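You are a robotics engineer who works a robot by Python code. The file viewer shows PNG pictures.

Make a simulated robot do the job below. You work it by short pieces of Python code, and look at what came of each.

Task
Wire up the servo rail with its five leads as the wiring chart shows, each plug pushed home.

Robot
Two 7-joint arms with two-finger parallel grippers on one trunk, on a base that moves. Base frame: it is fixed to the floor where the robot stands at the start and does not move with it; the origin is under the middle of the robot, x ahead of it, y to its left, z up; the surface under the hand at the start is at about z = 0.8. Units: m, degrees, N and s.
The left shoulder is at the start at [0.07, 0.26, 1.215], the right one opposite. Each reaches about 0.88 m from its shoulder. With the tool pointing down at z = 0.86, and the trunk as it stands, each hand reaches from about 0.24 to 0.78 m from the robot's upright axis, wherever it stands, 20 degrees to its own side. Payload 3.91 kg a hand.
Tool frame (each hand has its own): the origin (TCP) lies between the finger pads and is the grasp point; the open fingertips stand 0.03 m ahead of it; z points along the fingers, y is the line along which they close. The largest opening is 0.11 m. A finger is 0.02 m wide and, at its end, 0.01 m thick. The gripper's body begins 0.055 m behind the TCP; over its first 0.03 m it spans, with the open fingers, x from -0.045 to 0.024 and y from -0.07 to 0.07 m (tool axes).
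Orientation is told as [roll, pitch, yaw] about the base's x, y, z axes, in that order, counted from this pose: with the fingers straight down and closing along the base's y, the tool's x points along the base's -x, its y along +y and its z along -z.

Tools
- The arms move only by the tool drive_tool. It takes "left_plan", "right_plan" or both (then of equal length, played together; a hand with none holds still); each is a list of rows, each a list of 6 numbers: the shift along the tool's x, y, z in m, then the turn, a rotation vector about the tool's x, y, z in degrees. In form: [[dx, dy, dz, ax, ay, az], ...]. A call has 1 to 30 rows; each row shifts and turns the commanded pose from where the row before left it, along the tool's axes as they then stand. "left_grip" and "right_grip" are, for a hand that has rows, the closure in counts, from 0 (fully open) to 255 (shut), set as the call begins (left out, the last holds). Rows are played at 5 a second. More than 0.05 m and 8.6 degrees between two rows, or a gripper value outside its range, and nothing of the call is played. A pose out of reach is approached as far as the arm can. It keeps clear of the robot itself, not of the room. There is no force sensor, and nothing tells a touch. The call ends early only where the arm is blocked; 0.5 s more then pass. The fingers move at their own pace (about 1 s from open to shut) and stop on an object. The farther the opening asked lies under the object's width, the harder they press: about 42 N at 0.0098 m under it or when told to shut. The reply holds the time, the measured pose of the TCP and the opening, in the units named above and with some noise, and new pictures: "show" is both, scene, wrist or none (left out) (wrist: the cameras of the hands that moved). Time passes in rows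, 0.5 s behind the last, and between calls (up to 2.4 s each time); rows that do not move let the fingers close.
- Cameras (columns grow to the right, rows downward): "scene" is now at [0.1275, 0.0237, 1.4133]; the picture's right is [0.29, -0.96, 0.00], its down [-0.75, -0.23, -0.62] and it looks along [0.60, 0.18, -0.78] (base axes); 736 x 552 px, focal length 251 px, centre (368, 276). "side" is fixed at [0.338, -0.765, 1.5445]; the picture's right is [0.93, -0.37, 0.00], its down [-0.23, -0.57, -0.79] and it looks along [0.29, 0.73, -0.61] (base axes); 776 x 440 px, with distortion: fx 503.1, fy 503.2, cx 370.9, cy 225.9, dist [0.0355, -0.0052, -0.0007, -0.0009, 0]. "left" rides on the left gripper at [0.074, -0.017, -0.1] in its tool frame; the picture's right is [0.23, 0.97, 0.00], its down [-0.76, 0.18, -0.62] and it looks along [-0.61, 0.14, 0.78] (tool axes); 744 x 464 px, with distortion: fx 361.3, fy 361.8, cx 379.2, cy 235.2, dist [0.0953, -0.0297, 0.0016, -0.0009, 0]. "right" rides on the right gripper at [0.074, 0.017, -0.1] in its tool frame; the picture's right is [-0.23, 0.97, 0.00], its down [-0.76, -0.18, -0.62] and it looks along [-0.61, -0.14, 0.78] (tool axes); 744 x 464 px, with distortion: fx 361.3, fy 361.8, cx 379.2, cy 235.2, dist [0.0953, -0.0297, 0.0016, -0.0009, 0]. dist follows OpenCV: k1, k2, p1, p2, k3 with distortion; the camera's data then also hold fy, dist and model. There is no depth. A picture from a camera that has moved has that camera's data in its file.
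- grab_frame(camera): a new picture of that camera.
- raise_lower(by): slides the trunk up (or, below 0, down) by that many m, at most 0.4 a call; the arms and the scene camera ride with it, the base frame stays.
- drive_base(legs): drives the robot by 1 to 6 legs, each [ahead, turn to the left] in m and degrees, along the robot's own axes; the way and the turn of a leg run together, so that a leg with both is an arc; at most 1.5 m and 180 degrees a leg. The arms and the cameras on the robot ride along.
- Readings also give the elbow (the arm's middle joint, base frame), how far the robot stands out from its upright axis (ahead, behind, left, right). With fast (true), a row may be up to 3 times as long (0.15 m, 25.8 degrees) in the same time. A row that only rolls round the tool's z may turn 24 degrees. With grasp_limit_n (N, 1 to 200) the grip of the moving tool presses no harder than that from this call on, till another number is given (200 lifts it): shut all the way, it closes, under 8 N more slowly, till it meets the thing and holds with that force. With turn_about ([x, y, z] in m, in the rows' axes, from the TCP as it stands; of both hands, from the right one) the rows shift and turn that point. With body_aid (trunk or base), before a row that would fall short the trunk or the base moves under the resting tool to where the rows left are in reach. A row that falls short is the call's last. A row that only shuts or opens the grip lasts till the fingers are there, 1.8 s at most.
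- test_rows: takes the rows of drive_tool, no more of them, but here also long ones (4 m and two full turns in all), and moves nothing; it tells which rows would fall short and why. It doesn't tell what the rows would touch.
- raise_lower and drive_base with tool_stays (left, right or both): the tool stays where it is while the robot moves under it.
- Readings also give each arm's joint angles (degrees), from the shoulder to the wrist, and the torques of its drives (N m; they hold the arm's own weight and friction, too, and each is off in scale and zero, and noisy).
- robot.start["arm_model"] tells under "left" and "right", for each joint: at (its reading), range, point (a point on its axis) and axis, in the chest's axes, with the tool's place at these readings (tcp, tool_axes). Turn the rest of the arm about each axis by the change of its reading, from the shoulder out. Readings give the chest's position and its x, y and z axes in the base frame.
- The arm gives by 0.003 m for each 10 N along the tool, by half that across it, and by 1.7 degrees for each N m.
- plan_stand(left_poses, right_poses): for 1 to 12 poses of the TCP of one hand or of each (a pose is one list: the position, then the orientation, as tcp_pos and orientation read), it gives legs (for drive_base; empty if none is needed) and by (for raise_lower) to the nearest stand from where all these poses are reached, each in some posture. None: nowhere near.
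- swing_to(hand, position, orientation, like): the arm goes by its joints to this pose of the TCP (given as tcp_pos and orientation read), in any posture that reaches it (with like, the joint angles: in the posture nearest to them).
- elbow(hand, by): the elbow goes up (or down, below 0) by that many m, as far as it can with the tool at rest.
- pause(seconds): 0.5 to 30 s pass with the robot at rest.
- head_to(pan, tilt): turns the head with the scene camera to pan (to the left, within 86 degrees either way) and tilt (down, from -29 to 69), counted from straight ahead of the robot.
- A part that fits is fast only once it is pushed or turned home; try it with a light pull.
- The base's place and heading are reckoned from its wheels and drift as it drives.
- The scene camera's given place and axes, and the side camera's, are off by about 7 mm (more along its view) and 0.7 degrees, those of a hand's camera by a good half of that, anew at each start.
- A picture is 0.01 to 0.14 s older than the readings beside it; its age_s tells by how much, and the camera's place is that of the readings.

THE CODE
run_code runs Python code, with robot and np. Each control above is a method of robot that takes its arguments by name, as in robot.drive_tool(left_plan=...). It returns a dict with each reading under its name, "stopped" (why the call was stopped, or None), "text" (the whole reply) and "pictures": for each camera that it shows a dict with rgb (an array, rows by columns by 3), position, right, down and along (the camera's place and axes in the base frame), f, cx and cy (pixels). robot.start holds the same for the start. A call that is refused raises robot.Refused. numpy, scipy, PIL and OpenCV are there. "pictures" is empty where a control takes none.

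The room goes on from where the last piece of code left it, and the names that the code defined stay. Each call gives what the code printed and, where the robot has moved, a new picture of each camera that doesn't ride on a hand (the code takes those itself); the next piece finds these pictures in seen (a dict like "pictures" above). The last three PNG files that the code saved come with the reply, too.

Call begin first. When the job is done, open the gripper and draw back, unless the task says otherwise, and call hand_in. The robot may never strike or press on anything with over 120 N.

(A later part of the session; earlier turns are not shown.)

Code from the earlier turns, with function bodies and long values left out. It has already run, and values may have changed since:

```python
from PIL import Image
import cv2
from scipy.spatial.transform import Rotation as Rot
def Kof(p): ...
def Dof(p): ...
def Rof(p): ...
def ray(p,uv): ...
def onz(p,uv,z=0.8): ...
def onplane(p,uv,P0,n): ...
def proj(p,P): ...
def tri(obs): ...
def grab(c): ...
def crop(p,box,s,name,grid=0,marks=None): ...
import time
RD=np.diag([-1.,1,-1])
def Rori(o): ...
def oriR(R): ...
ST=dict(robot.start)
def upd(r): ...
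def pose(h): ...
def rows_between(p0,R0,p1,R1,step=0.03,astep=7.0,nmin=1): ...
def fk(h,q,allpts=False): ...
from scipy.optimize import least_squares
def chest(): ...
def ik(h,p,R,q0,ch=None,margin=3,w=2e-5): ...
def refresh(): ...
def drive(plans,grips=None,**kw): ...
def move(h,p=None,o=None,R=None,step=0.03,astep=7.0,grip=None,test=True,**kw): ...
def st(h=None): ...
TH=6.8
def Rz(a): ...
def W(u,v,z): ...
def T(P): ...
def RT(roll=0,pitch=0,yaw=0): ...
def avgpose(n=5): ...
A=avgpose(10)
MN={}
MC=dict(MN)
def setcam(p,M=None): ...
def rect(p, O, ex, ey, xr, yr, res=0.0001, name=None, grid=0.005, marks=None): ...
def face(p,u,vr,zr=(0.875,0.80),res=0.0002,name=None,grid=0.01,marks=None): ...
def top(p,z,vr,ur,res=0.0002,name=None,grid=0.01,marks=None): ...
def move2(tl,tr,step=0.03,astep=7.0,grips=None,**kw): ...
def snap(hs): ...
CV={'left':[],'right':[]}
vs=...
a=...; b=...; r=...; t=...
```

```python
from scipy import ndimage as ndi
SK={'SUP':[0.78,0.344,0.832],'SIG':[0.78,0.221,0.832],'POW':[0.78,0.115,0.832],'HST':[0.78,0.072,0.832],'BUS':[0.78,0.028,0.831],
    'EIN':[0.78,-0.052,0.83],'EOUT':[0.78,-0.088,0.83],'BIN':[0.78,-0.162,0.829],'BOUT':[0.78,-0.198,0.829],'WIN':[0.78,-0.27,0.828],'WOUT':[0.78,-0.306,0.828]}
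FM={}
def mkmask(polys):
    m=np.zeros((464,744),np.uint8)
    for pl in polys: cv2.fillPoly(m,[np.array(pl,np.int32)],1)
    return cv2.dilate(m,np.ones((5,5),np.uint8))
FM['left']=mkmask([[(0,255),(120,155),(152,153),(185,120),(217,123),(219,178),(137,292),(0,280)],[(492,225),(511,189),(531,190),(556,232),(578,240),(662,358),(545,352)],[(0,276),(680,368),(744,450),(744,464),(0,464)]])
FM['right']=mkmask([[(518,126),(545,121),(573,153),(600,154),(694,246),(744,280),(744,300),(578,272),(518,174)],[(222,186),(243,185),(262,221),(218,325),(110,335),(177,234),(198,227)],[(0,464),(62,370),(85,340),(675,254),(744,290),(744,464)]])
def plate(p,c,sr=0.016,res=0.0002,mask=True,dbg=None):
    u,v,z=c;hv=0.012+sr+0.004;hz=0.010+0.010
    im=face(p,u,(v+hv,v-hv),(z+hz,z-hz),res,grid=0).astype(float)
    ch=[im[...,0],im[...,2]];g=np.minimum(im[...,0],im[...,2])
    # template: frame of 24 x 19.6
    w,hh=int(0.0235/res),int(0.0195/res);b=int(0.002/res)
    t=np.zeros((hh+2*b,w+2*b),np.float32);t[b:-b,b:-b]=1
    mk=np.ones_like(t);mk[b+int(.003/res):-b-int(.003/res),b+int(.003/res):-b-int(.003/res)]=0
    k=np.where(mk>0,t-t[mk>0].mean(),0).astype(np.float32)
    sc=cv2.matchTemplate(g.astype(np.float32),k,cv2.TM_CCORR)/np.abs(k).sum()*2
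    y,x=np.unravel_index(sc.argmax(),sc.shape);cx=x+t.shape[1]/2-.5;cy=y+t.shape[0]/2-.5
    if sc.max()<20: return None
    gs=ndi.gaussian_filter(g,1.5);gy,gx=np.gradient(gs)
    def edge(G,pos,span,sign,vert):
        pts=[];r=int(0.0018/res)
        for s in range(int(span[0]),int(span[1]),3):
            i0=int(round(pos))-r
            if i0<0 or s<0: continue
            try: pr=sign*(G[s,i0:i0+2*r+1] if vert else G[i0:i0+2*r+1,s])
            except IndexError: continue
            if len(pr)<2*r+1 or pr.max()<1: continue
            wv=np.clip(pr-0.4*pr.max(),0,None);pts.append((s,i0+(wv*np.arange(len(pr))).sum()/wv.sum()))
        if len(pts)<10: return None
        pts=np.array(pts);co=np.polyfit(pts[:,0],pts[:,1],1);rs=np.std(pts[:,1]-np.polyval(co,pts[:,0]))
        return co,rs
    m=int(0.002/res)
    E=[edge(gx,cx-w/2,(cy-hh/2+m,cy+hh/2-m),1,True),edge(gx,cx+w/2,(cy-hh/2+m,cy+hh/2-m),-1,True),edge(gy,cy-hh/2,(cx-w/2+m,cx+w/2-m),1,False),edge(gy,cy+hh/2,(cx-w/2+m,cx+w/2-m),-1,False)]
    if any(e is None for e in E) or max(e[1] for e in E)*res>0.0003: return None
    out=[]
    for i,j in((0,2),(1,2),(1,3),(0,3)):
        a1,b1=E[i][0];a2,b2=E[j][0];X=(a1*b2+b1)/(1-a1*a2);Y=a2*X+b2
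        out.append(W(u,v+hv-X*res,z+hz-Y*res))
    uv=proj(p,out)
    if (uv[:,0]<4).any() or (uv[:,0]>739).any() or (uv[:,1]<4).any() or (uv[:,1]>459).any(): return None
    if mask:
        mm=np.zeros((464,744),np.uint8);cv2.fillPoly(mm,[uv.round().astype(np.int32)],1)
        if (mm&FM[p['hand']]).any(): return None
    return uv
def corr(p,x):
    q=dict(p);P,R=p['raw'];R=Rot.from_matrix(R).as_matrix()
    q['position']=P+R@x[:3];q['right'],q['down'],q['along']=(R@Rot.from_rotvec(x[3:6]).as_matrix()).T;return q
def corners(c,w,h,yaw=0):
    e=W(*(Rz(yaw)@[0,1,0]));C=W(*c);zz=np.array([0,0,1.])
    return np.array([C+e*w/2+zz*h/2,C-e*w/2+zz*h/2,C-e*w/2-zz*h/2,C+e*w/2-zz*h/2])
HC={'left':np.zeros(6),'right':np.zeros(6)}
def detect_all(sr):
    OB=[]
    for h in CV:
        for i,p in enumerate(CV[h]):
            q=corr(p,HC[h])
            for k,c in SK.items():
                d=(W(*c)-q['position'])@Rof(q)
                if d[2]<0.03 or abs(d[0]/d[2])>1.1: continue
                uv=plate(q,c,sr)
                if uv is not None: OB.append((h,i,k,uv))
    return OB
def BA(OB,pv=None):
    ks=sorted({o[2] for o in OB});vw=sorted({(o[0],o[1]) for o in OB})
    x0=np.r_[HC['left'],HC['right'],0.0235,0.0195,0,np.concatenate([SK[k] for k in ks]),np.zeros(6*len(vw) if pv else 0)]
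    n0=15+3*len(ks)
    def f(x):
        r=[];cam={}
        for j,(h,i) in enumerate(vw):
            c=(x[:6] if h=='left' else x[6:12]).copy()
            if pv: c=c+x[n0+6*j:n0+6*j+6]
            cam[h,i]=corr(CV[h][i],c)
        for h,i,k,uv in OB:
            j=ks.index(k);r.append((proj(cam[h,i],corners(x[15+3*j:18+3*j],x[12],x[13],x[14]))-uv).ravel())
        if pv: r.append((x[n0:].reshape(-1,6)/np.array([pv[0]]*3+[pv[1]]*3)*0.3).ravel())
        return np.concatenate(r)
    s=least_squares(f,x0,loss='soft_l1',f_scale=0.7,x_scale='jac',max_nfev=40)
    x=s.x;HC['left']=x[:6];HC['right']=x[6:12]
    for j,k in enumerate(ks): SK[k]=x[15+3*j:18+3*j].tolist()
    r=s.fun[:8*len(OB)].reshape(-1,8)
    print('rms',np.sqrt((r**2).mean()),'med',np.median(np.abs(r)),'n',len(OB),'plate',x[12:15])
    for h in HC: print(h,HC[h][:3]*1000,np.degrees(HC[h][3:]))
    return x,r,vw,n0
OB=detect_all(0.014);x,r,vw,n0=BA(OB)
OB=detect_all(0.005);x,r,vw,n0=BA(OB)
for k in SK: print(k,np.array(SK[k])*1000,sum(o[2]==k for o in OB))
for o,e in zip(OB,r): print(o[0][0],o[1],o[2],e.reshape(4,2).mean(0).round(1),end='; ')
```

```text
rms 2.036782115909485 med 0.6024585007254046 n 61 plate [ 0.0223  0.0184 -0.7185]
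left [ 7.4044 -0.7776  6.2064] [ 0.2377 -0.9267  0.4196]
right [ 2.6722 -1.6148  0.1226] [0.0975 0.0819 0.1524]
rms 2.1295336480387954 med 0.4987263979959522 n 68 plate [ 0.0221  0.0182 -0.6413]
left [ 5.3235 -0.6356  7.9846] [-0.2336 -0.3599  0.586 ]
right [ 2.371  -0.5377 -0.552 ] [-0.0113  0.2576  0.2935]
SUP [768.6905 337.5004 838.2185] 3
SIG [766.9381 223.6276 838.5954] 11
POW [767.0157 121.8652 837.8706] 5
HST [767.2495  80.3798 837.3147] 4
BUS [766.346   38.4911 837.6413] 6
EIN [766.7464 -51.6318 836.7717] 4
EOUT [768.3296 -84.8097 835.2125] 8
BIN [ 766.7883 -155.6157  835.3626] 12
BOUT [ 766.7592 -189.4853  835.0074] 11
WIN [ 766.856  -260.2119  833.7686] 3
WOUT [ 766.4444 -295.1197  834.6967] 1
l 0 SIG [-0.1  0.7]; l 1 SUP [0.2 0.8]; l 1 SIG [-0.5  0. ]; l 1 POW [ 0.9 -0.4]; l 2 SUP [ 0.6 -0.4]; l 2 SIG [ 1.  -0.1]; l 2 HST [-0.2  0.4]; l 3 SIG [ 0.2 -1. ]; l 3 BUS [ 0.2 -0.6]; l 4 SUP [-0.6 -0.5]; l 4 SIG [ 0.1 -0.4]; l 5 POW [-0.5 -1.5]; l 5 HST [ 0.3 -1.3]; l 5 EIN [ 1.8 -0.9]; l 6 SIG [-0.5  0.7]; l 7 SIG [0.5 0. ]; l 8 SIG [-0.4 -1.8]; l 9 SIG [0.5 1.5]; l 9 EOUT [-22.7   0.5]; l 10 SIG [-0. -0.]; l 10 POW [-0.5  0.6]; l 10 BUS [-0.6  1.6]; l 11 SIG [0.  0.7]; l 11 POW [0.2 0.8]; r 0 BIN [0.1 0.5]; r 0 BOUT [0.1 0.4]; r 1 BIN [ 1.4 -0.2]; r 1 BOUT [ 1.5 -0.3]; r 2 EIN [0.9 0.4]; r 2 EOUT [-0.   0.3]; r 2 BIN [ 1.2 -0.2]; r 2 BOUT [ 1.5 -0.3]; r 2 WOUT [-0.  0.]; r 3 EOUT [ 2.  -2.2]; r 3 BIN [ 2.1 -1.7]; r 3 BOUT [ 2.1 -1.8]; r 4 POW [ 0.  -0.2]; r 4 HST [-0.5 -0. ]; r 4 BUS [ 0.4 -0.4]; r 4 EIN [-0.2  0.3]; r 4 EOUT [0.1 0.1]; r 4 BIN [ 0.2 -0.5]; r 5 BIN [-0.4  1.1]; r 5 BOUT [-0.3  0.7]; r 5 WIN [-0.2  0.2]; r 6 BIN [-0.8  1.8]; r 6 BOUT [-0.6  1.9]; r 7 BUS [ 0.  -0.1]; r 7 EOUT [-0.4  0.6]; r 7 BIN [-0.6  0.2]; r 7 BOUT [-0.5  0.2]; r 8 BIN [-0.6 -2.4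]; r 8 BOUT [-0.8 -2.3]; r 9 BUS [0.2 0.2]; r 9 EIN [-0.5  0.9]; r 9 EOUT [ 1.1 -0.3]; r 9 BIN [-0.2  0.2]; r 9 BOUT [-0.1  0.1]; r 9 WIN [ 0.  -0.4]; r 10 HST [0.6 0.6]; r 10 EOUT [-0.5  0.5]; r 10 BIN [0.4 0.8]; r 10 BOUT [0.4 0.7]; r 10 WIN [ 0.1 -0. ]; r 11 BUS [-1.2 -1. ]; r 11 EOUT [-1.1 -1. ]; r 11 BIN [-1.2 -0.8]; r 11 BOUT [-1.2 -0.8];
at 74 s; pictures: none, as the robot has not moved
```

```python
MN={'left':[np.array([0.074,-0.017,-0.1]),None],'right':[np.array([0.074,0.017,-0.1]),None]}
for h in MN:
    MN[h][1]=Rot.from_matrix([p['tool'][1].T@p['raw'][1] for p in CV[h]]).mean().as_matrix()
def rawtool(p):
    t,Rm=MN[p['hand']];R=Rot.from_matrix(p['raw'][1]).as_matrix()@Rm.T;return p['raw'][0]-R@t,R
def fktool(p):
    a,B=fk(p['hand'],p['q']);c,C=p['chest'];return c+C@a,C@B
for h,v0 in(('left',0.2),('right',-0.15)):
    tg=np.array([W(u,v0+dv,z) for (u,dv,z,*_) in vs]);me=np.array([p['tool'][0] for p in CV[h]]);ra=np.array([rawtool(p)[0] for p in CV[h]]);fq=np.array([fktool(p)[0] for p in CV[h]])
    print(h,'me-ra',(me-ra).std(0)*1000,'fk-ra',(fq-ra).std(0)*1000,'fk-me',(fq-me).std(0)*1000)
    e=(ra[1:]-ra[:-1])-(tg[1:]-me[:-1]);print(' step err raw',e.std(0)*1000);print((e*1000).round(1).T)
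    e=(me[1:]-me[:-1])-(tg[1:]-me[:-1]);print(' step err meas',e.std(0)*1000)
OB=[o for o in OB if not(o[0]=='left' and o[1]==9 and o[2]=='EOUT')]
x,r,vw,n0=BA(OB,pv=(0.0005,np.radians(0.05)))
for k in SK: print(k,np.array(SK[k])*1000)
print((x[n0:].reshape(-1,6)*[1000,1000,1000,57.3,57.3,57.3]).round(2))
```

```text
left me-ra [1.0811 0.715  0.483 ] fk-ra [0.9766 0.8424 0.7871] fk-me [1.2437 0.7573 0.888 ]
 step err raw [1.2996 1.1376 1.443 ]
[[-1.1 -1.8  0.   0.7  1.6 -2.   1.   1.3 -2.1 -0.5  0.4]
 [-1.5  1.  -0.3  0.4  1.7 -2.4 -0.6  0.1  0.6  0.9  0.6]
 [-0.5 -1.4  1.6 -2.5  1.7 -1.1  0.1  1.4  0.7  0.1 -2.4]]
 step err meas [1.8815 1.1665 1.5126]
right me-ra [0.966  0.9687 0.6294] fk-ra [0.9609 1.101  1.1501] fk-me [0.9024 0.6866 0.8322]
 step err raw [1.8422 1.8781 2.0915]
[[-1.8  3.6 -1.9  0.2 -0.2  1.6  1.  -0.3 -3.1  1.3  1.5]
 [-1.3  1.3 -1.8  0.7  2.5 -0.   0.9 -3.9  1.4  0.1  2.7]
 [ 0.5  0.6  2.1 -1.6  0.1 -3.4  2.3 -2.9  3.7  0.3 -1.3]]
 step err meas [1.8041 1.8093 1.6115]
rms 0.11353307845223025 med 0.06959162150577924 n 67 plate [ 0.0221  0.0183 -0.1036]
left [ 3.9974 -1.2659  8.7581] [0.091  0.0409 0.3205]
right [ 1.3629 -0.2808 -1.6842] [-0.0962  0.3064 -0.1092]
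SUP [767.0683 337.3961 836.1657]
SIG [766.6116 223.6198 836.5109]
POW [766.414  121.9941 836.5337]
HST [766.5788  80.4554 836.3393]
BUS [766.8526  38.8685 836.1053]
EIN [766.8651 -51.756  835.95  ]
EOUT [766.9052 -85.814  835.8889]
BIN [ 766.9317 -156.6321  835.7283]
BOUT [ 766.8933 -190.6752  835.7205]
WIN [ 766.8757 -261.5067  835.5615]
WOUT [ 766.991  -295.6155  835.589 ]
[[ 0.14  0.16 -0.04 -0.01  0.01  0.  ]
 [-0.34 -0.05  0.01  0.01  0.01  0.02]
 [ 0.6  -0.05 -0.53  0.    0.01  0.  ]
 [ 0.25 -0.66 -0.31  0.03 -0.    0.01]
 [-0.3  -0.62  0.21  0.02 -0.01 -0.01]
 [ 0.21 -0.53  0.17  0.02  0.01  0.02]
 [-0.35  0.68  0.1  -0.03 -0.01  0.  ]
 [ 0.1   0.22  0.17 -0.01  0.    0.  ]
 [-0.01 -0.93 -0.19  0.02  0.    0.  ]
 [ 0.05  0.7   0.19 -0.03  0.   -0.  ]
 [-0.11  0.39  0.37  0.   -0.   -0.04]
 [-0.22  0.56 -0.19 -0.03 -0.02 -0.01]
 [ 0.02  0.3  -0.08 -0.01 -0.   -0.01]
 [ 0.89  0.13 -0.02 -0.    0.03  0.  ]
 [ 0.57 -0.33  0.51  0.01  0.    0.02]
 [ 1.19 -0.89  0.4   0.03  0.03  0.02]
 [ 0.29 -0.41  0.44  0.01 -0.01  0.03]
 [-0.48  0.81  0.05 -0.01 -0.02  0.02]
 [-0.45  1.02  0.02 -0.03 -0.02 -0.  ]
 [-0.44  0.18 -0.06 -0.   -0.02  0.01]
 [-0.46 -1.09 -0.37  0.03 -0.02 -0.01]
 [ 0.04  0.1  -0.32 -0.01  0.02 -0.02]
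 [-0.06  0.57 -0.36 -0.02  0.03 -0.01]
 [-0.74 -0.47 -0.17  0.02 -0.04 -0.05]]
at 74 s; pictures: none, as the robot has not moved
```

```python
PW,PH=x[12],x[13]
def mount(h):
    t,Rm=MN[h];return t+Rm@HC[h][:3],Rm@Rot.from_rotvec(HC[h][3:]).as_matrix()
def toolcam(p):
    q=dict(p);t,Rm=mount(p['hand']);q['position']=t;q['right'],q['down'],q['along']=Rm.T;return q
ims=[]
for h in CV:
    print(mount(h)[0])
    q=toolcam(CV[h][7]);row=[]
    for s in(1,-1):
        row.append(rect(q,[0,s*0.055,0],[1,0,0],[0,0,1],(-0.025,0.025),(-0.01,0.045),res=0.0001))
    ims.append(np.hstack(row))
Image.fromarray(np.vstack(ims)).save('a.png')
PV={k:x[n0+6*j:n0+6*j+6] for j,k in enumerate(vw)}
def cv(h,i): return corr(CV[h][i],HC[h]+PV[h,i])
ims=[]
for h,i,k in(('right',0,'BIN'),('right',8,'BIN'),('right',3,'BIN'),('left',0,'SIG'),('left',5,'POW'),('left',3,'BUS')):
    c=SK[k];ims.append(rect(cv(h,i),W(*c),W(0,1,0),[0,0,1],(0.015,-0.015),(0.013,-0.013),res=0.00006,grid=0.002)[:430,:500])
Image.fromarray(np.vstack([np.hstack(ims[:3]),np.hstack(ims[3:])])).save('b.png')
```

```text
[ 0.0706 -0.0121 -0.0924]
[ 0.0749  0.0186 -0.1011]
at 74 s; pictures: a.png, b.png
```

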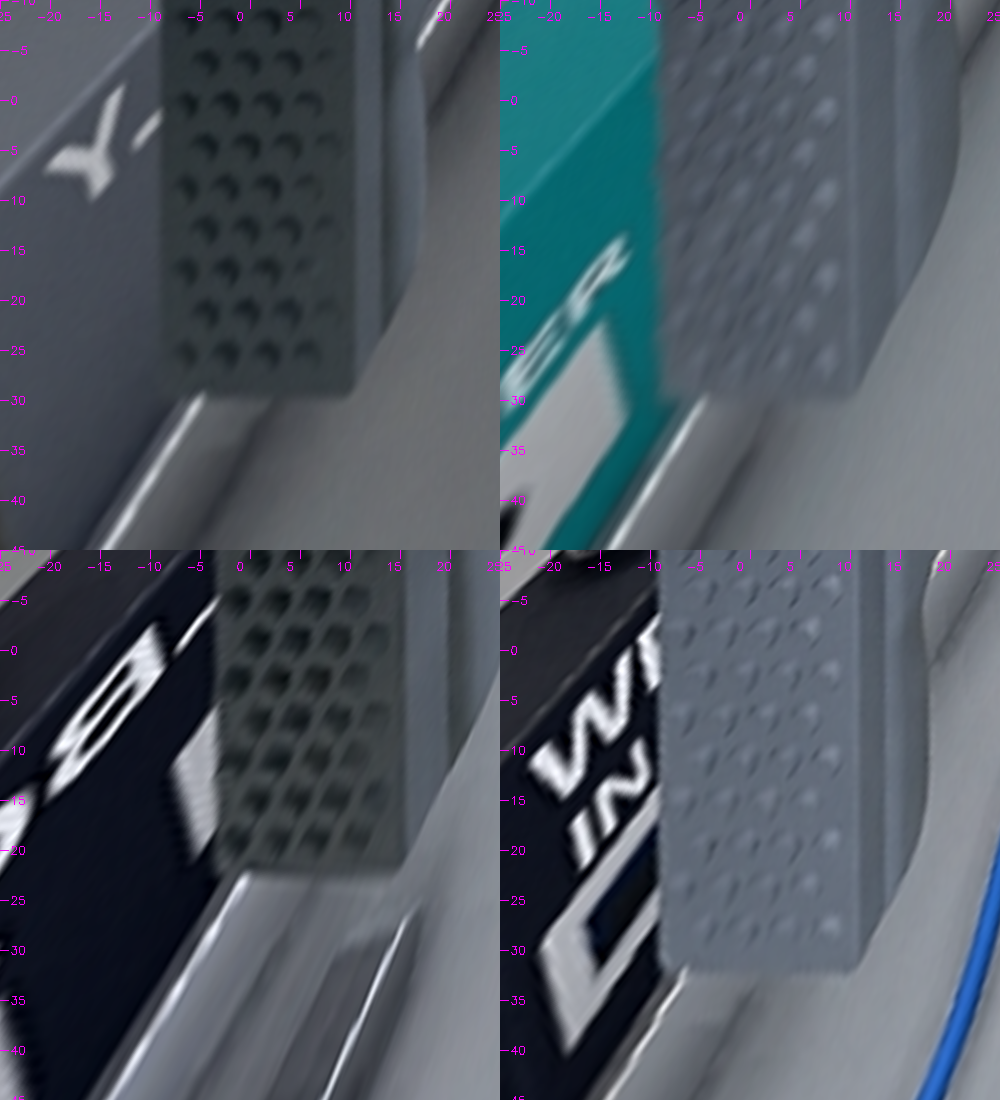

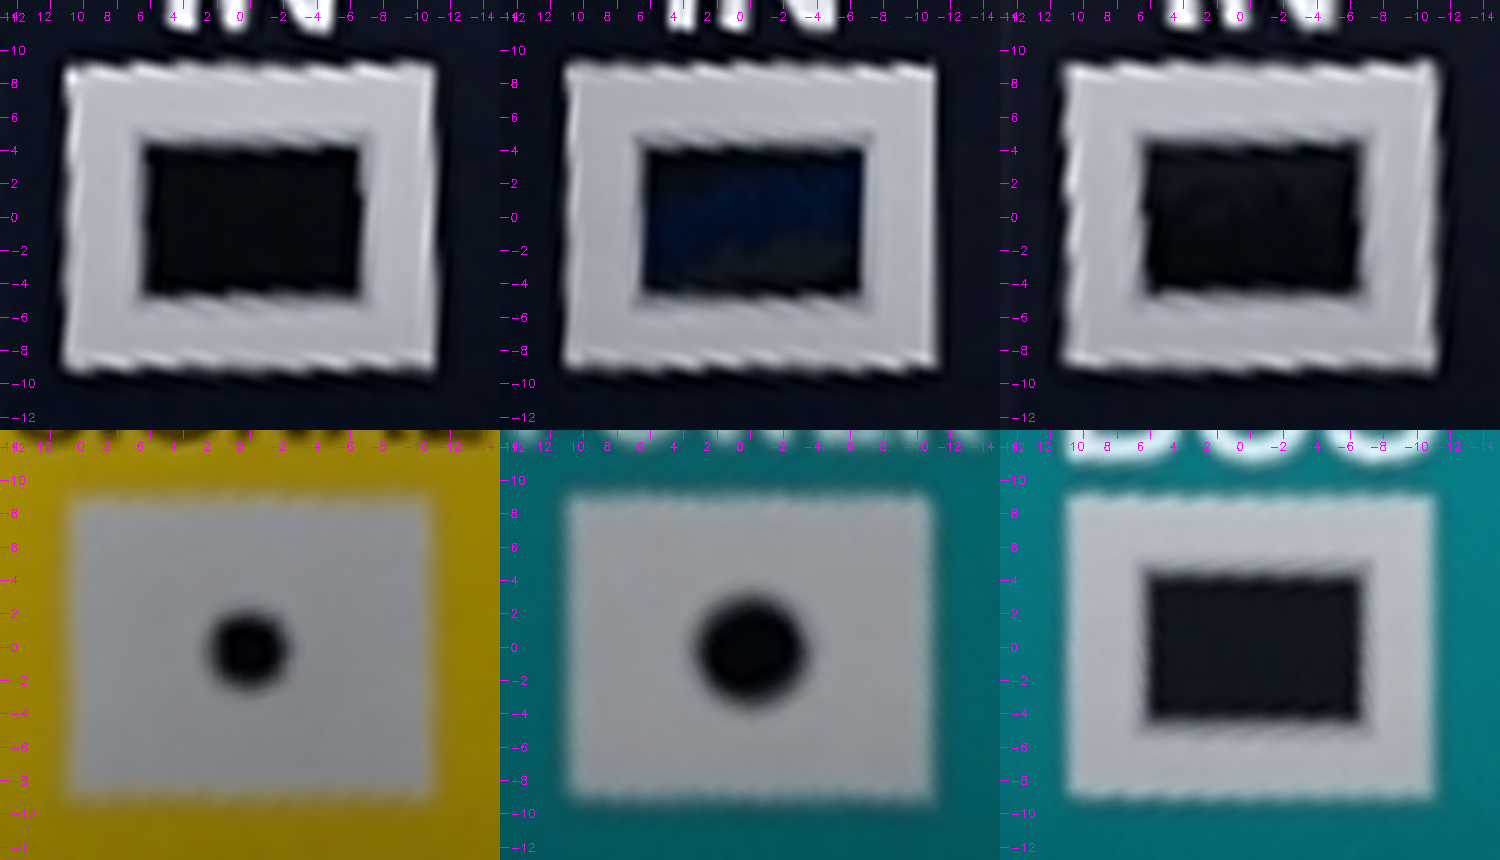

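```python
FP={}
for h,d in(('left',{1:(-9.0,10.5,29.8),-1:(-9.2,10.2,30.0)}),('right',{1:(-3.5,15.6,22.3),-1:(-9.0,10.8,32.2)})):
    q=toolcam(CV[h][7]);FP[h]={s:proj(q,[[v[0]/1e3,s*.055,v[2]/1e3],[v[1]/1e3,s*.055,v[2]/1e3]]) for s,v in d.items()}
def BA2(OB,pv=(0.0005,np.radians(0.05))):
    ks=sorted({o[2] for o in OB});vw=sorted({(o[0],o[1]) for o in OB})
    x0=np.r_[HC['left'],HC['right'],PW,PH,0,np.concatenate([SK[k] for k in ks]),np.zeros(6*len(vw)),np.zeros(3)]
    n0=15+3*len(ks)
    def f(x):
        r=[];cam={}
        for j,(h,i) in enumerate(vw):
            c=(x[:6] if h=='left' else x[6:12])+x[n0+6*j:n0+6*j+6]
            cam[h,i]=corr(CV[h][i],c);cam[h,i]['position']=cam[h,i]['position']+x[-3:]*(0.5 if h=='left' else -0.5)
        for h,i,k,uv in OB:
            j=ks.index(k);r.append((proj(cam[h,i],corners(x[15+3*j:18+3*j],x[12],x[13],x[14]))-uv).ravel()/0.2)
        r.append((x[n0:-3].reshape(-1,6)/np.array([pv[0]]*3+[pv[1]]*3)).ravel());r.append(x[-3:]/0.002)
        for h,c in(('left',x[:6]),('right',x[6:12])):
            q=dict(CV[h][0]);t,Rm=MN[h];q['position']=t+Rm@c[:3];q['right'],q['down'],q['along']=(Rm@Rot.from_rotvec(c[3:]).as_matrix()).T
            for s in(1,-1): r.append((proj(q,[[-0.00975,s*.055,.03],[0.00975,s*.055,.03]])-FP[h][s]).ravel()/0.5)
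        return np.concatenate(r)
    s=least_squares(f,x0,x_scale='jac',max_nfev=30);x=s.x
    HC['left']=x[:6];HC['right']=x[6:12]
    for j,k in enumerate(ks): SK[k]=x[15+3*j:18+3*j].tolist()
    print('rms',np.sqrt((s.fun[:8*len(OB)]**2).mean())*.2,'plate',x[12:15],'arm off',x[-3:]*1000,'finger res',s.fun[-16:].round(1),'view sd',x[n0:-3].reshape(-1,6).std(0)*1000)
    return x,vw,n0
x,vw,n0=BA2(OB);PW,PH=x[12:14]
for h in HC: print(h,mount(h)[0]*1000,np.degrees(HC[h][3:]))
for k in SK: print(k,(np.array(SK[k])*1000).round(1))
def snap(hs):
    refresh();out=[]
    for h in ([hs] if isinstance(hs,str) else hs):
        p=dict(grab(h));p['hand']=h;p['meas']=pose(h);p['raw']=(np.array(p['position']),Rof(p));p['w']=ST[h+'_gripper_width'];p['q']=list(ST[h+'_joint angles']);p['chest']=chest()
        a,R=rawtool(p);P=0.65*a+0.35*p['meas'][0];p['tool']=(P,R);setcam(p,mount(h));out.append(p);BEST[h]=(P,R,list(ST[h+'_tcp_pos']))
    return out[0] if isinstance(hs,str) else out
BEST={}
for h in('left','right'): upd(robot.elbow(hand=h,by=-0.2));st(h)
```

```text
rms 0.11063897808250259 plate [0.022  0.0182 0.0346] arm off [ 1.2225 -3.2842 -0.3047] finger res [ 0.1  0.6  0.2  0.8 -0.1 -0.3 -0.  -1.1 -0.8 -1.3 -0.6  1.7  0.5  0.7  0.4 -0. ] view sd [0.5287 0.5804 0.4011 0.3833 0.4715 0.4398]
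left [ 69.9009 -12.3298 -92.0732] [0.0575 0.1069 0.2586]
right [  72.3719   16.4658 -100.2191] [-0.0265  0.4239 -0.2049]
SUP [767.1 334.9 836.7]
SIG [766.8 221.8 837.1]
POW [766.7 120.6 837.2]
HST [767.   79.3 837. ]
BUS [767.4  38.  836.8]
EIN [767.5 -52.2 836.7]
EOUT [767.6 -86.  836.7]
BIN [ 767.7 -156.4  836.6]
BOUT [ 767.8 -190.2  836.6]
WIN [ 767.9 -260.5  836.5]
WOUT [ 768.4 -294.4  836.3]
left [0.5905, 0.2731, 0.9186] [0.0, -30.0, 6.7] w 0.1101 q [-2.0, 18.2, -32.3, 114.7, 17.4, -78.1, 19.6] el [0.2184, 0.3908, 1.0399]
right [0.6344, -0.0725, 0.9185] [0.2, -29.8, 6.9] w 0.1099 q [3.8, 4.6, -43.4, 108.1, 72.9, -75.2, -31.0] el [0.3249, -0.2341, 1.0286]
at 78 s; pictures: scene, side
```

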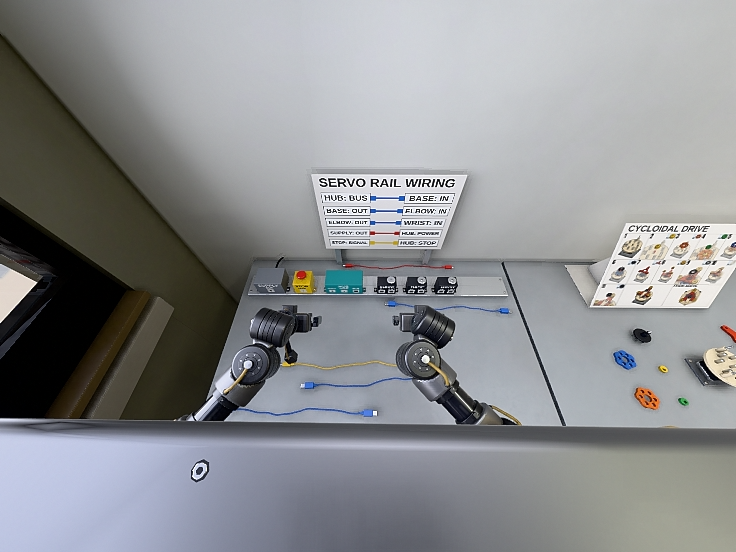

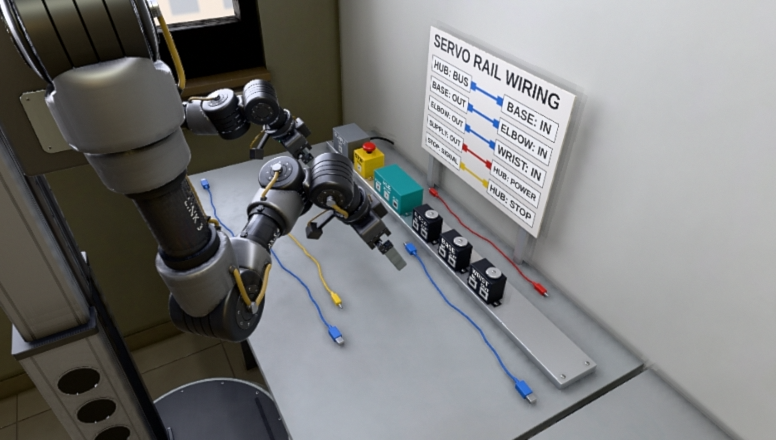

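```python
PV={k:x[n0+6*j:n0+6*j+6] for j,k in enumerate(vw)};AO=x[-3:].copy()
def cv(h,i):
    q=corr(CV[h][i],HC[h]+PV[h,i]);q['position']=q['position']+AO*(0.5 if h=='left' else -0.5);return q
ims=[top(cv('right',i),0.818,(-0.05,-0.14),(0.755,0.705),res=0.00013,grid=0.005) for i in (0,1,3,5,6,9)]
Image.fromarray(np.vstack([np.hstack(ims[i:i+2]) for i in (0,2,4)])).save('a.png')
for i in (0,1,3,5,6,9): print(T(cv('right',i)['position']))
```

```text
[ 0.589  -0.1299  0.94  ]
[ 0.6222 -0.0456  0.9688]
[ 0.5386 -0.1307  0.9019]
[ 0.601  -0.1305  0.9602]
[ 0.6475 -0.1323  1.0173]
[ 0.5634 -0.0042  0.954 ]
at 78 s; pictures: a.png
```

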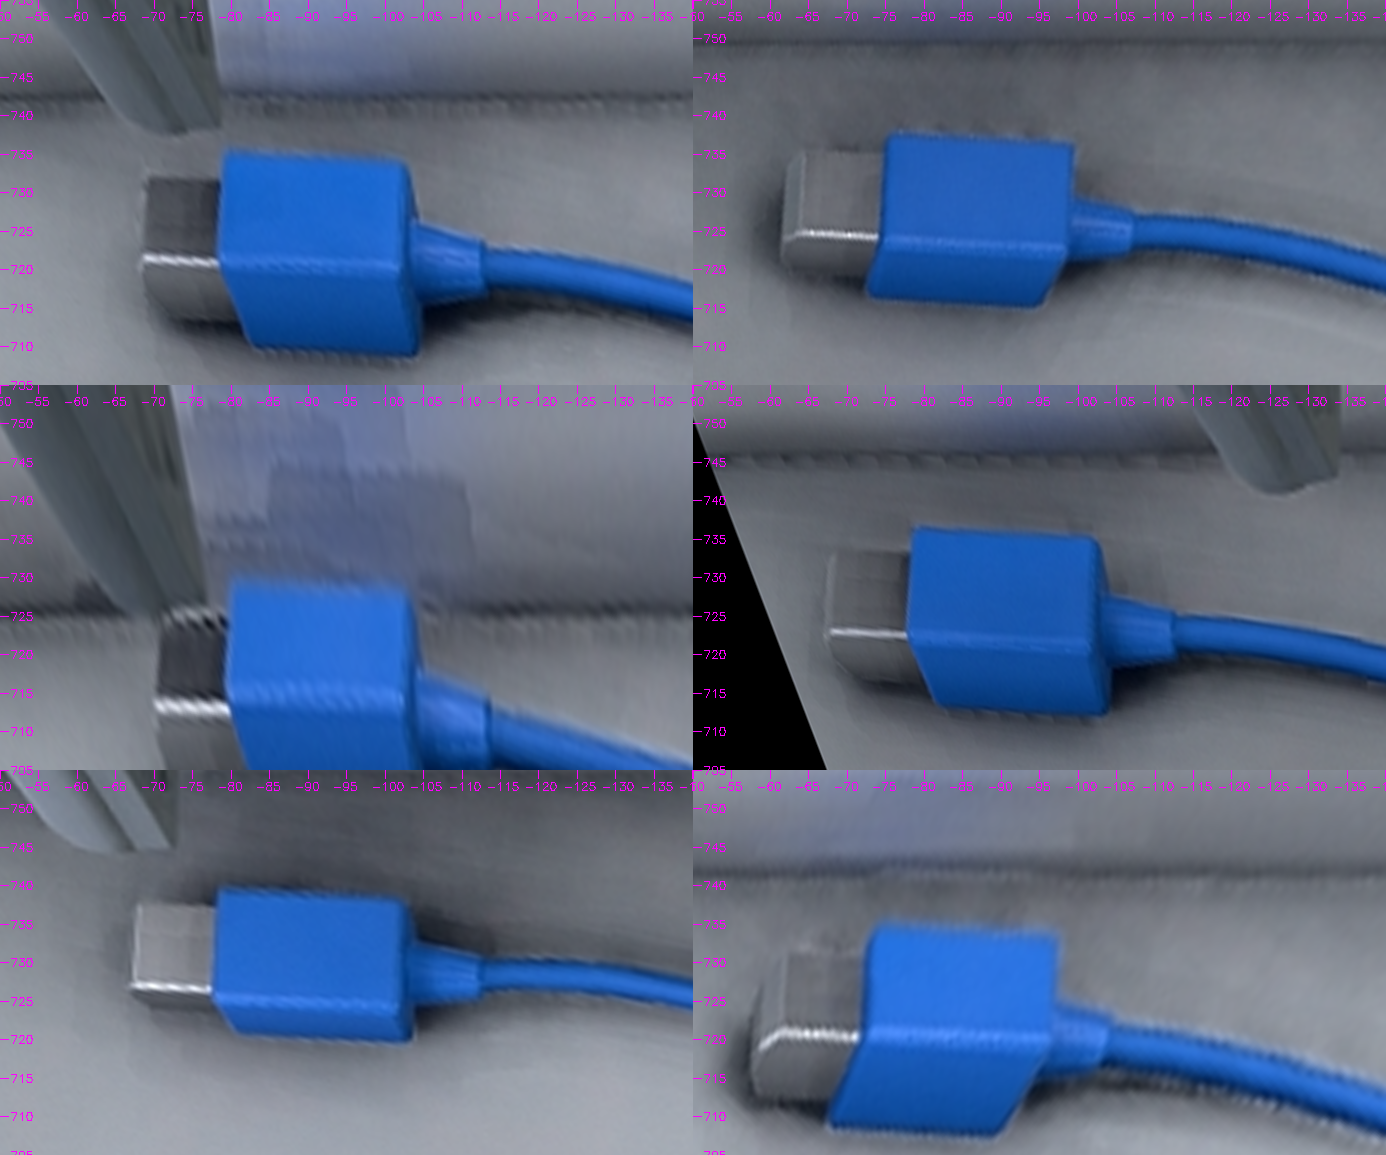

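```python
from scipy.spatial import ConvexHull
import itertools
def colorness(im,col):
    f=im.astype(np.float32);R,G,B=f[...,0],f[...,1],f[...,2]
    return {'blue':B-R,'yellow':(R+G)/2-B,'red':R-(G+B)/2}[col]
def samp(I,uv): return ndi.map_coordinates(I,[uv[...,1],uv[...,0]],order=1,mode='nearest')
SG=np.array(list(itertools.product((-1,1),repeat=3)),float)
def plugR(yaw,pitch=0,roll=0): return Rz(TH+yaw)@Rot.from_euler('y',pitch,degrees=True).as_matrix()@Rot.from_euler('x',roll,degrees=True).as_matrix()
RR=0.001
def sil(p,C,R,d):
    # silhouette edges of a rounded box: list of (P0,P1) of the core box
    V=C+(SG*(np.array(d)/2-RR))@R.T;c=(V-p['position'])@Rof(p);n=c[:,:2]/c[:,2:]
    hv=ConvexHull(n).vertices
    return [(hv[i],hv[(i+1)%len(hv)]) for i in range(len(hv))]
def edgepts(p,C,R,d,ed,ts):
    V=C+(SG*(np.array(d)/2-RR))@R.T;out=[];nr=[]
    for (a,b),t in zip(ed,ts):
        P=V[a]+np.outer(t,V[b]-V[a]);n=np.cross(V[b]-V[a],V[a]-p['position']);n/=np.linalg.norm(n)
        if n@(V[a]-C)<0:n=-n
        out.append(P+RR*n);nr.append(np.tile(n,(len(t),1)))
    return np.vstack(out),np.vstack(nr)
def find_edges(p,col,C,R,d,rng,mask=None):
    I=ndi.gaussian_filter(colorness(p['rgb'],col),0.5);ed=sil(p,C,R,d);V=C+(SG*(np.array(d)/2-RR))@R.T
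    ts=[np.linspace(0.1,0.9,max(3,int(np.linalg.norm(V[a]-V[b])/0.001))) for a,b in ed]
    P,N=edgepts(p,C,R,d,ed,ts);uv=proj(p,P);n=proj(p,P+N*1e-4)-uv;n/=np.linalg.norm(n,axis=1)[:,None]
    s=np.arange(-rng-2,rng+2.01,0.25);pr=samp(I,uv[:,None]+s[None,:,None]*n[:,None])
    ok=np.zeros(len(P),bool);tg=uv.copy();ref=np.median(samp(I,proj(p,C+(SG*np.array(d)/4)@R.T)))
    for i in range(len(P)):
        g=-np.gradient(pr[i]);g[:8]=0;g[-8:]=0;j=g.argmax();hi=pr[i,max(j-10,0)];lo=pr[i,min(j+10,len(s)-1)]
        if hi<0.45*ref or lo>0.35*ref or hi-lo<30: continue
        a,b=max(j-8,0),min(j+9,len(s));gg=np.clip(-np.gradient(pr[i])[a:b]-0.3*g[j],0,None)
        if gg.sum()<=0: continue
        tg[i]=uv[i]+n[i]*(gg*s[a:b]).sum()/gg.sum();x,y=tg[i].round().astype(int)
        if not(2<x<742 and 2<y<462): continue
        if mask is not None and mask[y,x]: continue
        ok[i]=True
    return ed,ts,tg,n,ok
def fit_plug(views,col,x0,free,rngs=(8,4,2,2),masks=None,prior=None):
    # x = u,v,z,yaw,pitch,roll,L,W,H (table frame)
    x=np.array(x0,float);sc=np.array([1e-3]*3+[1]*3+[1e-3]*3);free=list(free)
    for rng in rngs:
        E=[find_edges(p,col,W(*x[:3]),plugR(*x[3:6]),x[6:],rng,None if masks is None else masks[i]) for i,p in enumerate(views)]
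        def f(y):
            z=x.copy();z[free]=y*sc[free];r=[]
            for p,(ed,ts,tg,n,ok) in zip(views,E):
                P,_=edgepts(p,W(*z[:3]),plugR(*z[3:6]),z[6:],ed,ts);r.append((((proj(p,P)-tg)*n).sum(1))[ok])
            r.append((z-np.array(x0))[free]/sc[free]*0.02)
            return np.concatenate(r)
        s=least_squares(f,x[free]/sc[free],loss='cauchy',f_scale=max(0.4,rng/5));x[free]=s.x*sc[free]
    return x,float(np.median(np.abs(s.fun))),[int(e[4].sum()) for e in E]
def show_plug(p,x,name=None,s=8,half=60,extra=None):
    C=W(*x[:3]);R=plugR(*x[3:6]);c=proj(p,C);x0=int(np.clip(c[0]-half,0,744-2*half));y0=int(np.clip(c[1]-half,0,464-2*half))
    im=crop(p,(x0,y0,x0+2*half,y0+2*half),s,None)
    def box(C,d,colr):
        uv=(proj(p,C+(SG*np.array(d)/2)@R.T)-[x0-.5,y0-.5])*s
        for a in range(8):
            for b in range(a):
                if np.abs(SG[a]-SG[b]).sum()==2: cv2.line(im,tuple(uv[a].round().astype(int).tolist()),tuple(uv[b].round().astype(int).tolist()),colr,1,cv2.LINE_AA)
    box(C,x[6:],(0,255,0))
    if extra is not None: box(C+R[:,0]*(x[6]+extra[0])/2,extra,(255,0,255))
    if name: Image.fromarray(im).save(name+'.png')
    return im
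def tile(ims,n,name):
    ims=list(ims);H=max(i.shape[0] for i in ims);Wd=max(i.shape[1] for i in ims)
    ims=[np.pad(i,((0,H-i.shape[0]),(0,Wd-i.shape[1]),(0,0))) for i in ims]
    while len(ims)%n: ims.append(ims[0]*0)
    Image.fromarray(np.vstack([np.hstack(ims[i:i+n]) for i in range(0,len(ims),n)])).save(name+'.png')
idx=(0,1,3,4,5,6,7,9,11);vv=[cv('right',i) for i in idx]
xb,e,n=fit_plug(vv,'blue',[0.735,-0.089,0.806,87,0,0,0.025,0.015,0.011],range(9),masks=[FM['right']]*len(vv));print(xb,e,n)
tile([show_plug(vv[i],xb,s=5,half=48,extra=(0.012,0.012,0.008)) for i in (0,1,2,4,5,7)],3,'a')
```

```text
[ 0.7339 -0.0886  0.8066 86.4503  0.3572 -0.1397  0.0253  0.0155  0.0123] 0.08197464655951901 [83, 85, 82, 83, 83, 82, 82, 77, 81]
at 78 s; pictures: a.png
```

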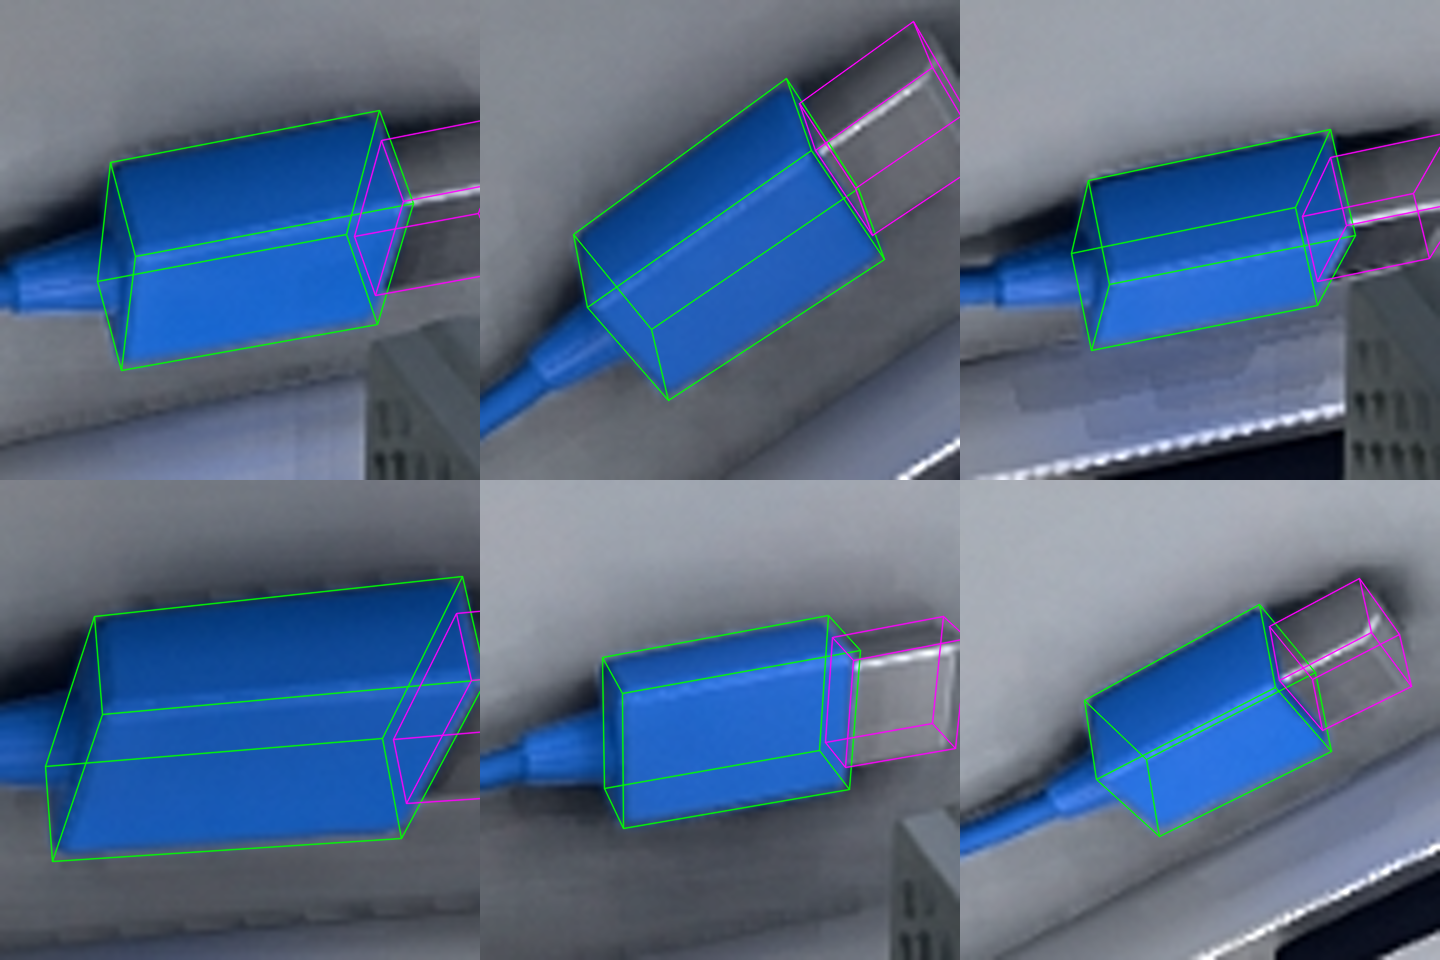

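```python
q=toolcam(CV['left'][7]);a=rect(q,[0.008,0,0],[0,1,0],[0,0,1],(-0.09,0.09),(-0.07,0.04),res=0.00025,grid=0.01)
q=toolcam(CV['right'][7]);b=rect(q,[0.008,0,0],[0,1,0],[0,0,1],(-0.09,0.09),(-0.07,0.04),res=0.00025,grid=0.01)
tile([a,b],2,'a')
a=face(cv('left',3),0.7675,(0.30,0.0),(0.92,0.79),res=0.0004);b=face(cv('left',3),0.797,(0.30,0.0),(0.92,0.79),res=0.0004)
c=face(cv('right',3),0.7675,(0,-0.30),(0.92,0.79),res=0.0004);d=face(cv('right',11),0.7675,(0,-0.30),(0.92,0.79),res=0.0004)
e=face(cv('left',7),0.797,(0.30,0.0),(0.92,0.79),res=0.0004);f=face(cv('left',11),0.797,(0.30,0.0),(0.92,0.79),res=0.0004)
tile([a,b,c,d,e,f],2,'b')
```

```text
at 78 s; pictures: a.png, b.png
```

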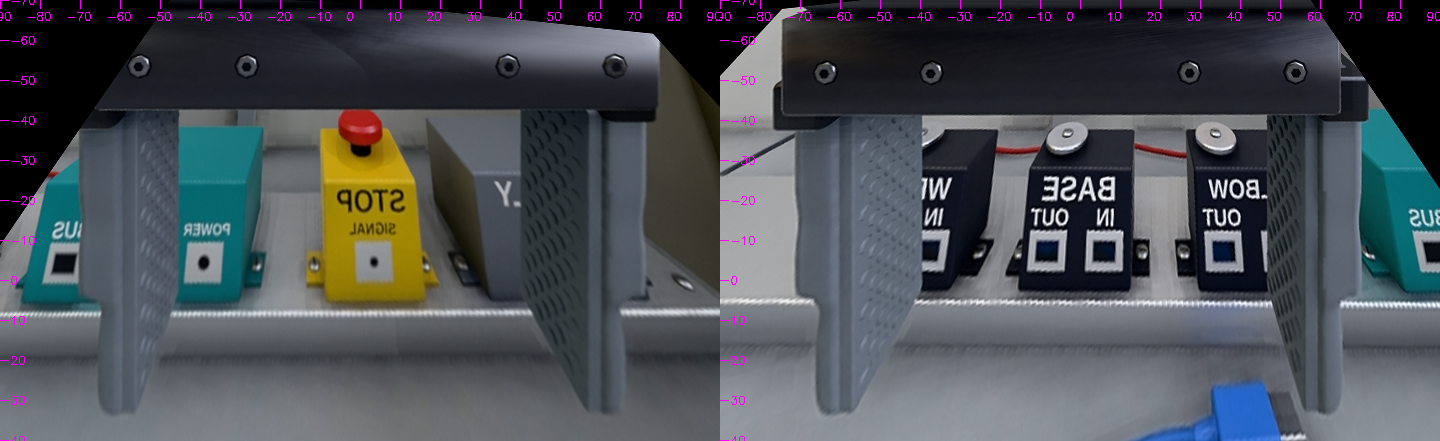

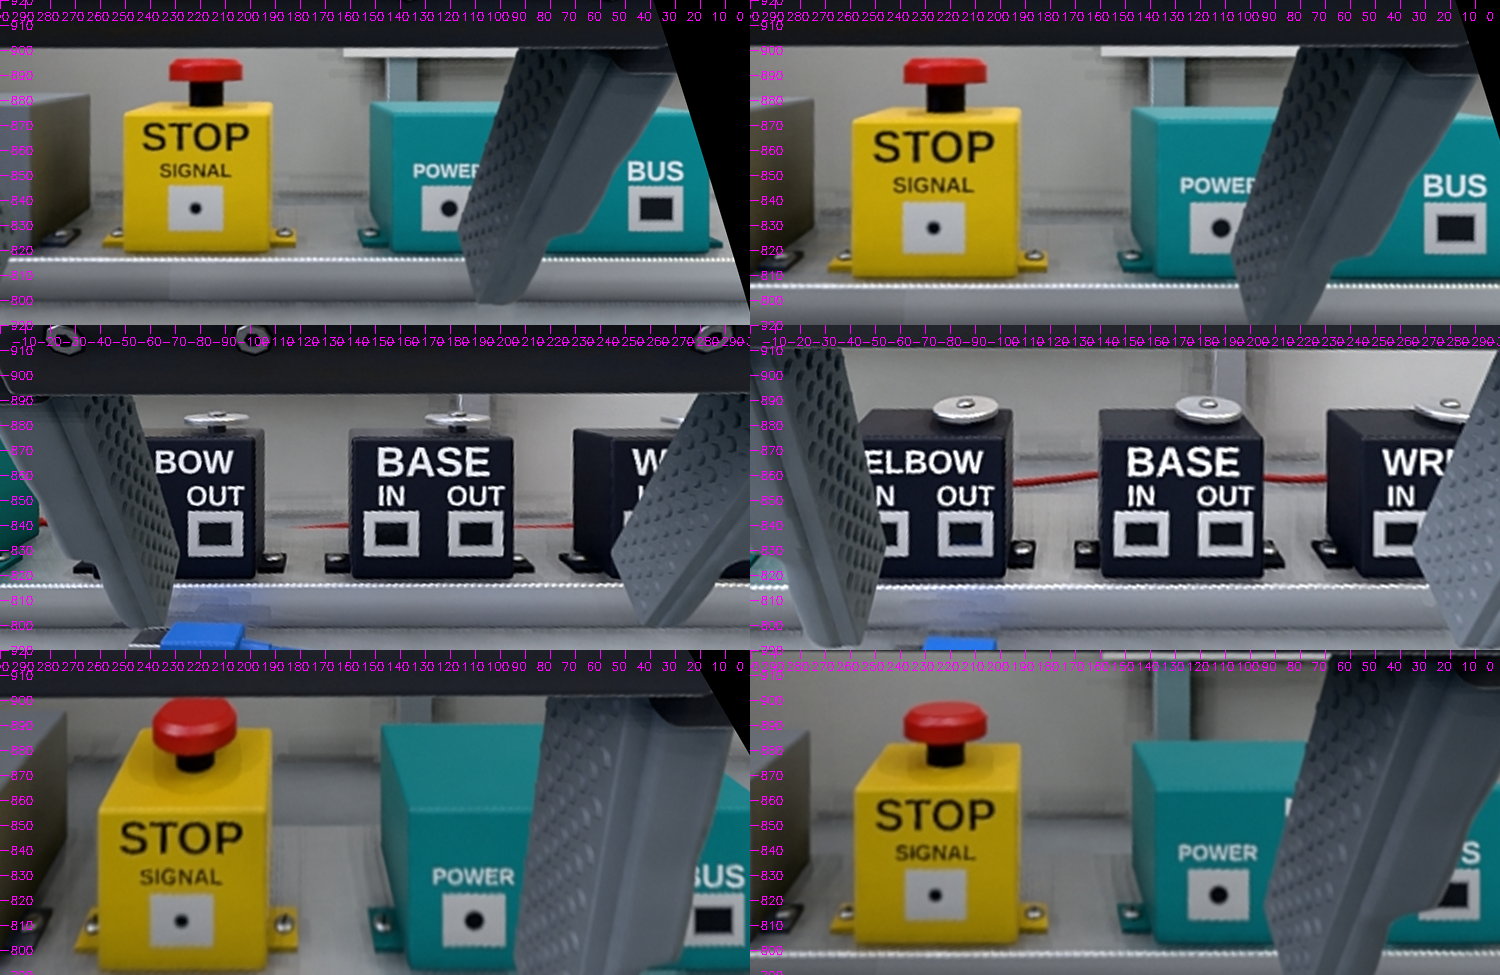

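```python
DB=[0.0253,0.0155,0.0123];ZT=0.8005
def cnt(w): return int(np.clip(round(255*(1-w/0.11)),0,255))
def gpose(c,yaw,roll=0,pitch=0,up=0,gx=0.003,gz=0.0238):
    R=plugR(yaw,pitch,roll)@RD
    return W(*c)-R@np.array([-gx,0,gz+up]),R
def tst(h,P,R,step=0.03):
    r=robot.test_rows(**{h+'_plan':rows_between(*pose(h),P,R,0.15,25)});return r['text']
xC1=xb.copy()
tr=gpose([0.714,-0.485,0.8066],-84,up=0.06);tl=gpose(xC1[:3],86.5,roll=-12,up=0.06)
print(tst('right',*tr));print(tst('left',*tl))
for h,t in(('left',tl),('right',tr),('left',gpose(xC1[:3],86.5,roll=-12)),('left',gpose([0.755,-0.086,0.8366],0)),('right',gpose([0.714,-0.485,0.8066],-84))):
    for dz in(0,-0.06):
        print(h,dz,*ik(h,*t,np.array([30,0,-10,70,0,-90,0.]),(chest()[0]+[0,0,dz],chest()[1])))
```

```text
every row is in reach
left hand would fall short: row 4 (row 4: the arm would meet the robot's body; short by 0.009 m and 2.0 degrees; the last pose is in reach with the trunk moved by -0.2 m; with body_aid the robot looks for a place from which the rows are in reach)
left 0 [ 29.7051 -20.     -40.3953  53.324   12.642  -78.8938 118.5585] 5.482278522281935e-05
left -0.06 [ 30.6849 -20.     -43.9374  63.1314  28.0163 -89.6846 106.161 ] 3.8404178653773246e-05
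right 0 [ 27.5933  11.2671  15.8811  64.1159  31.8305 -94.3225  32.7732] 3.83063470656678e-06
right -0.06 [  26.8044   15.1328   10.3434   74.5141   31.9308 -106.2732   36.6904] 5.504930501216276e-06
left 0 [ 40.6131 -20.     -47.9747  28.0168 -18.3845 -59.0959 153.2917] 0.0025655376499215386
left -0.06 [ 32.28   -20.     -39.168   50.0252   5.5648 -77.6262 124.5275] 7.065825924598934e-05
left 0 [ 45.2513 -20.     -33.1127  25.6671 -27.8803 -66.3988  63.6531] 0.022460491072220836
left -0.06 [ 49.2492 -20.     -29.8803  29.5264 -43.6061 -74.1762  77.1744] 0.011549573610425955
right 0 [ 29.9615   9.1648  23.0826  50.7768  25.7312 -80.8662  33.8971] 7.165402594837886e-06
right -0.06 [ 27.5933  11.2671  15.8811  64.1159  31.8305 -94.3225  32.7732] 3.830634751479546e-06
at 78 s; pictures: scene, side
```

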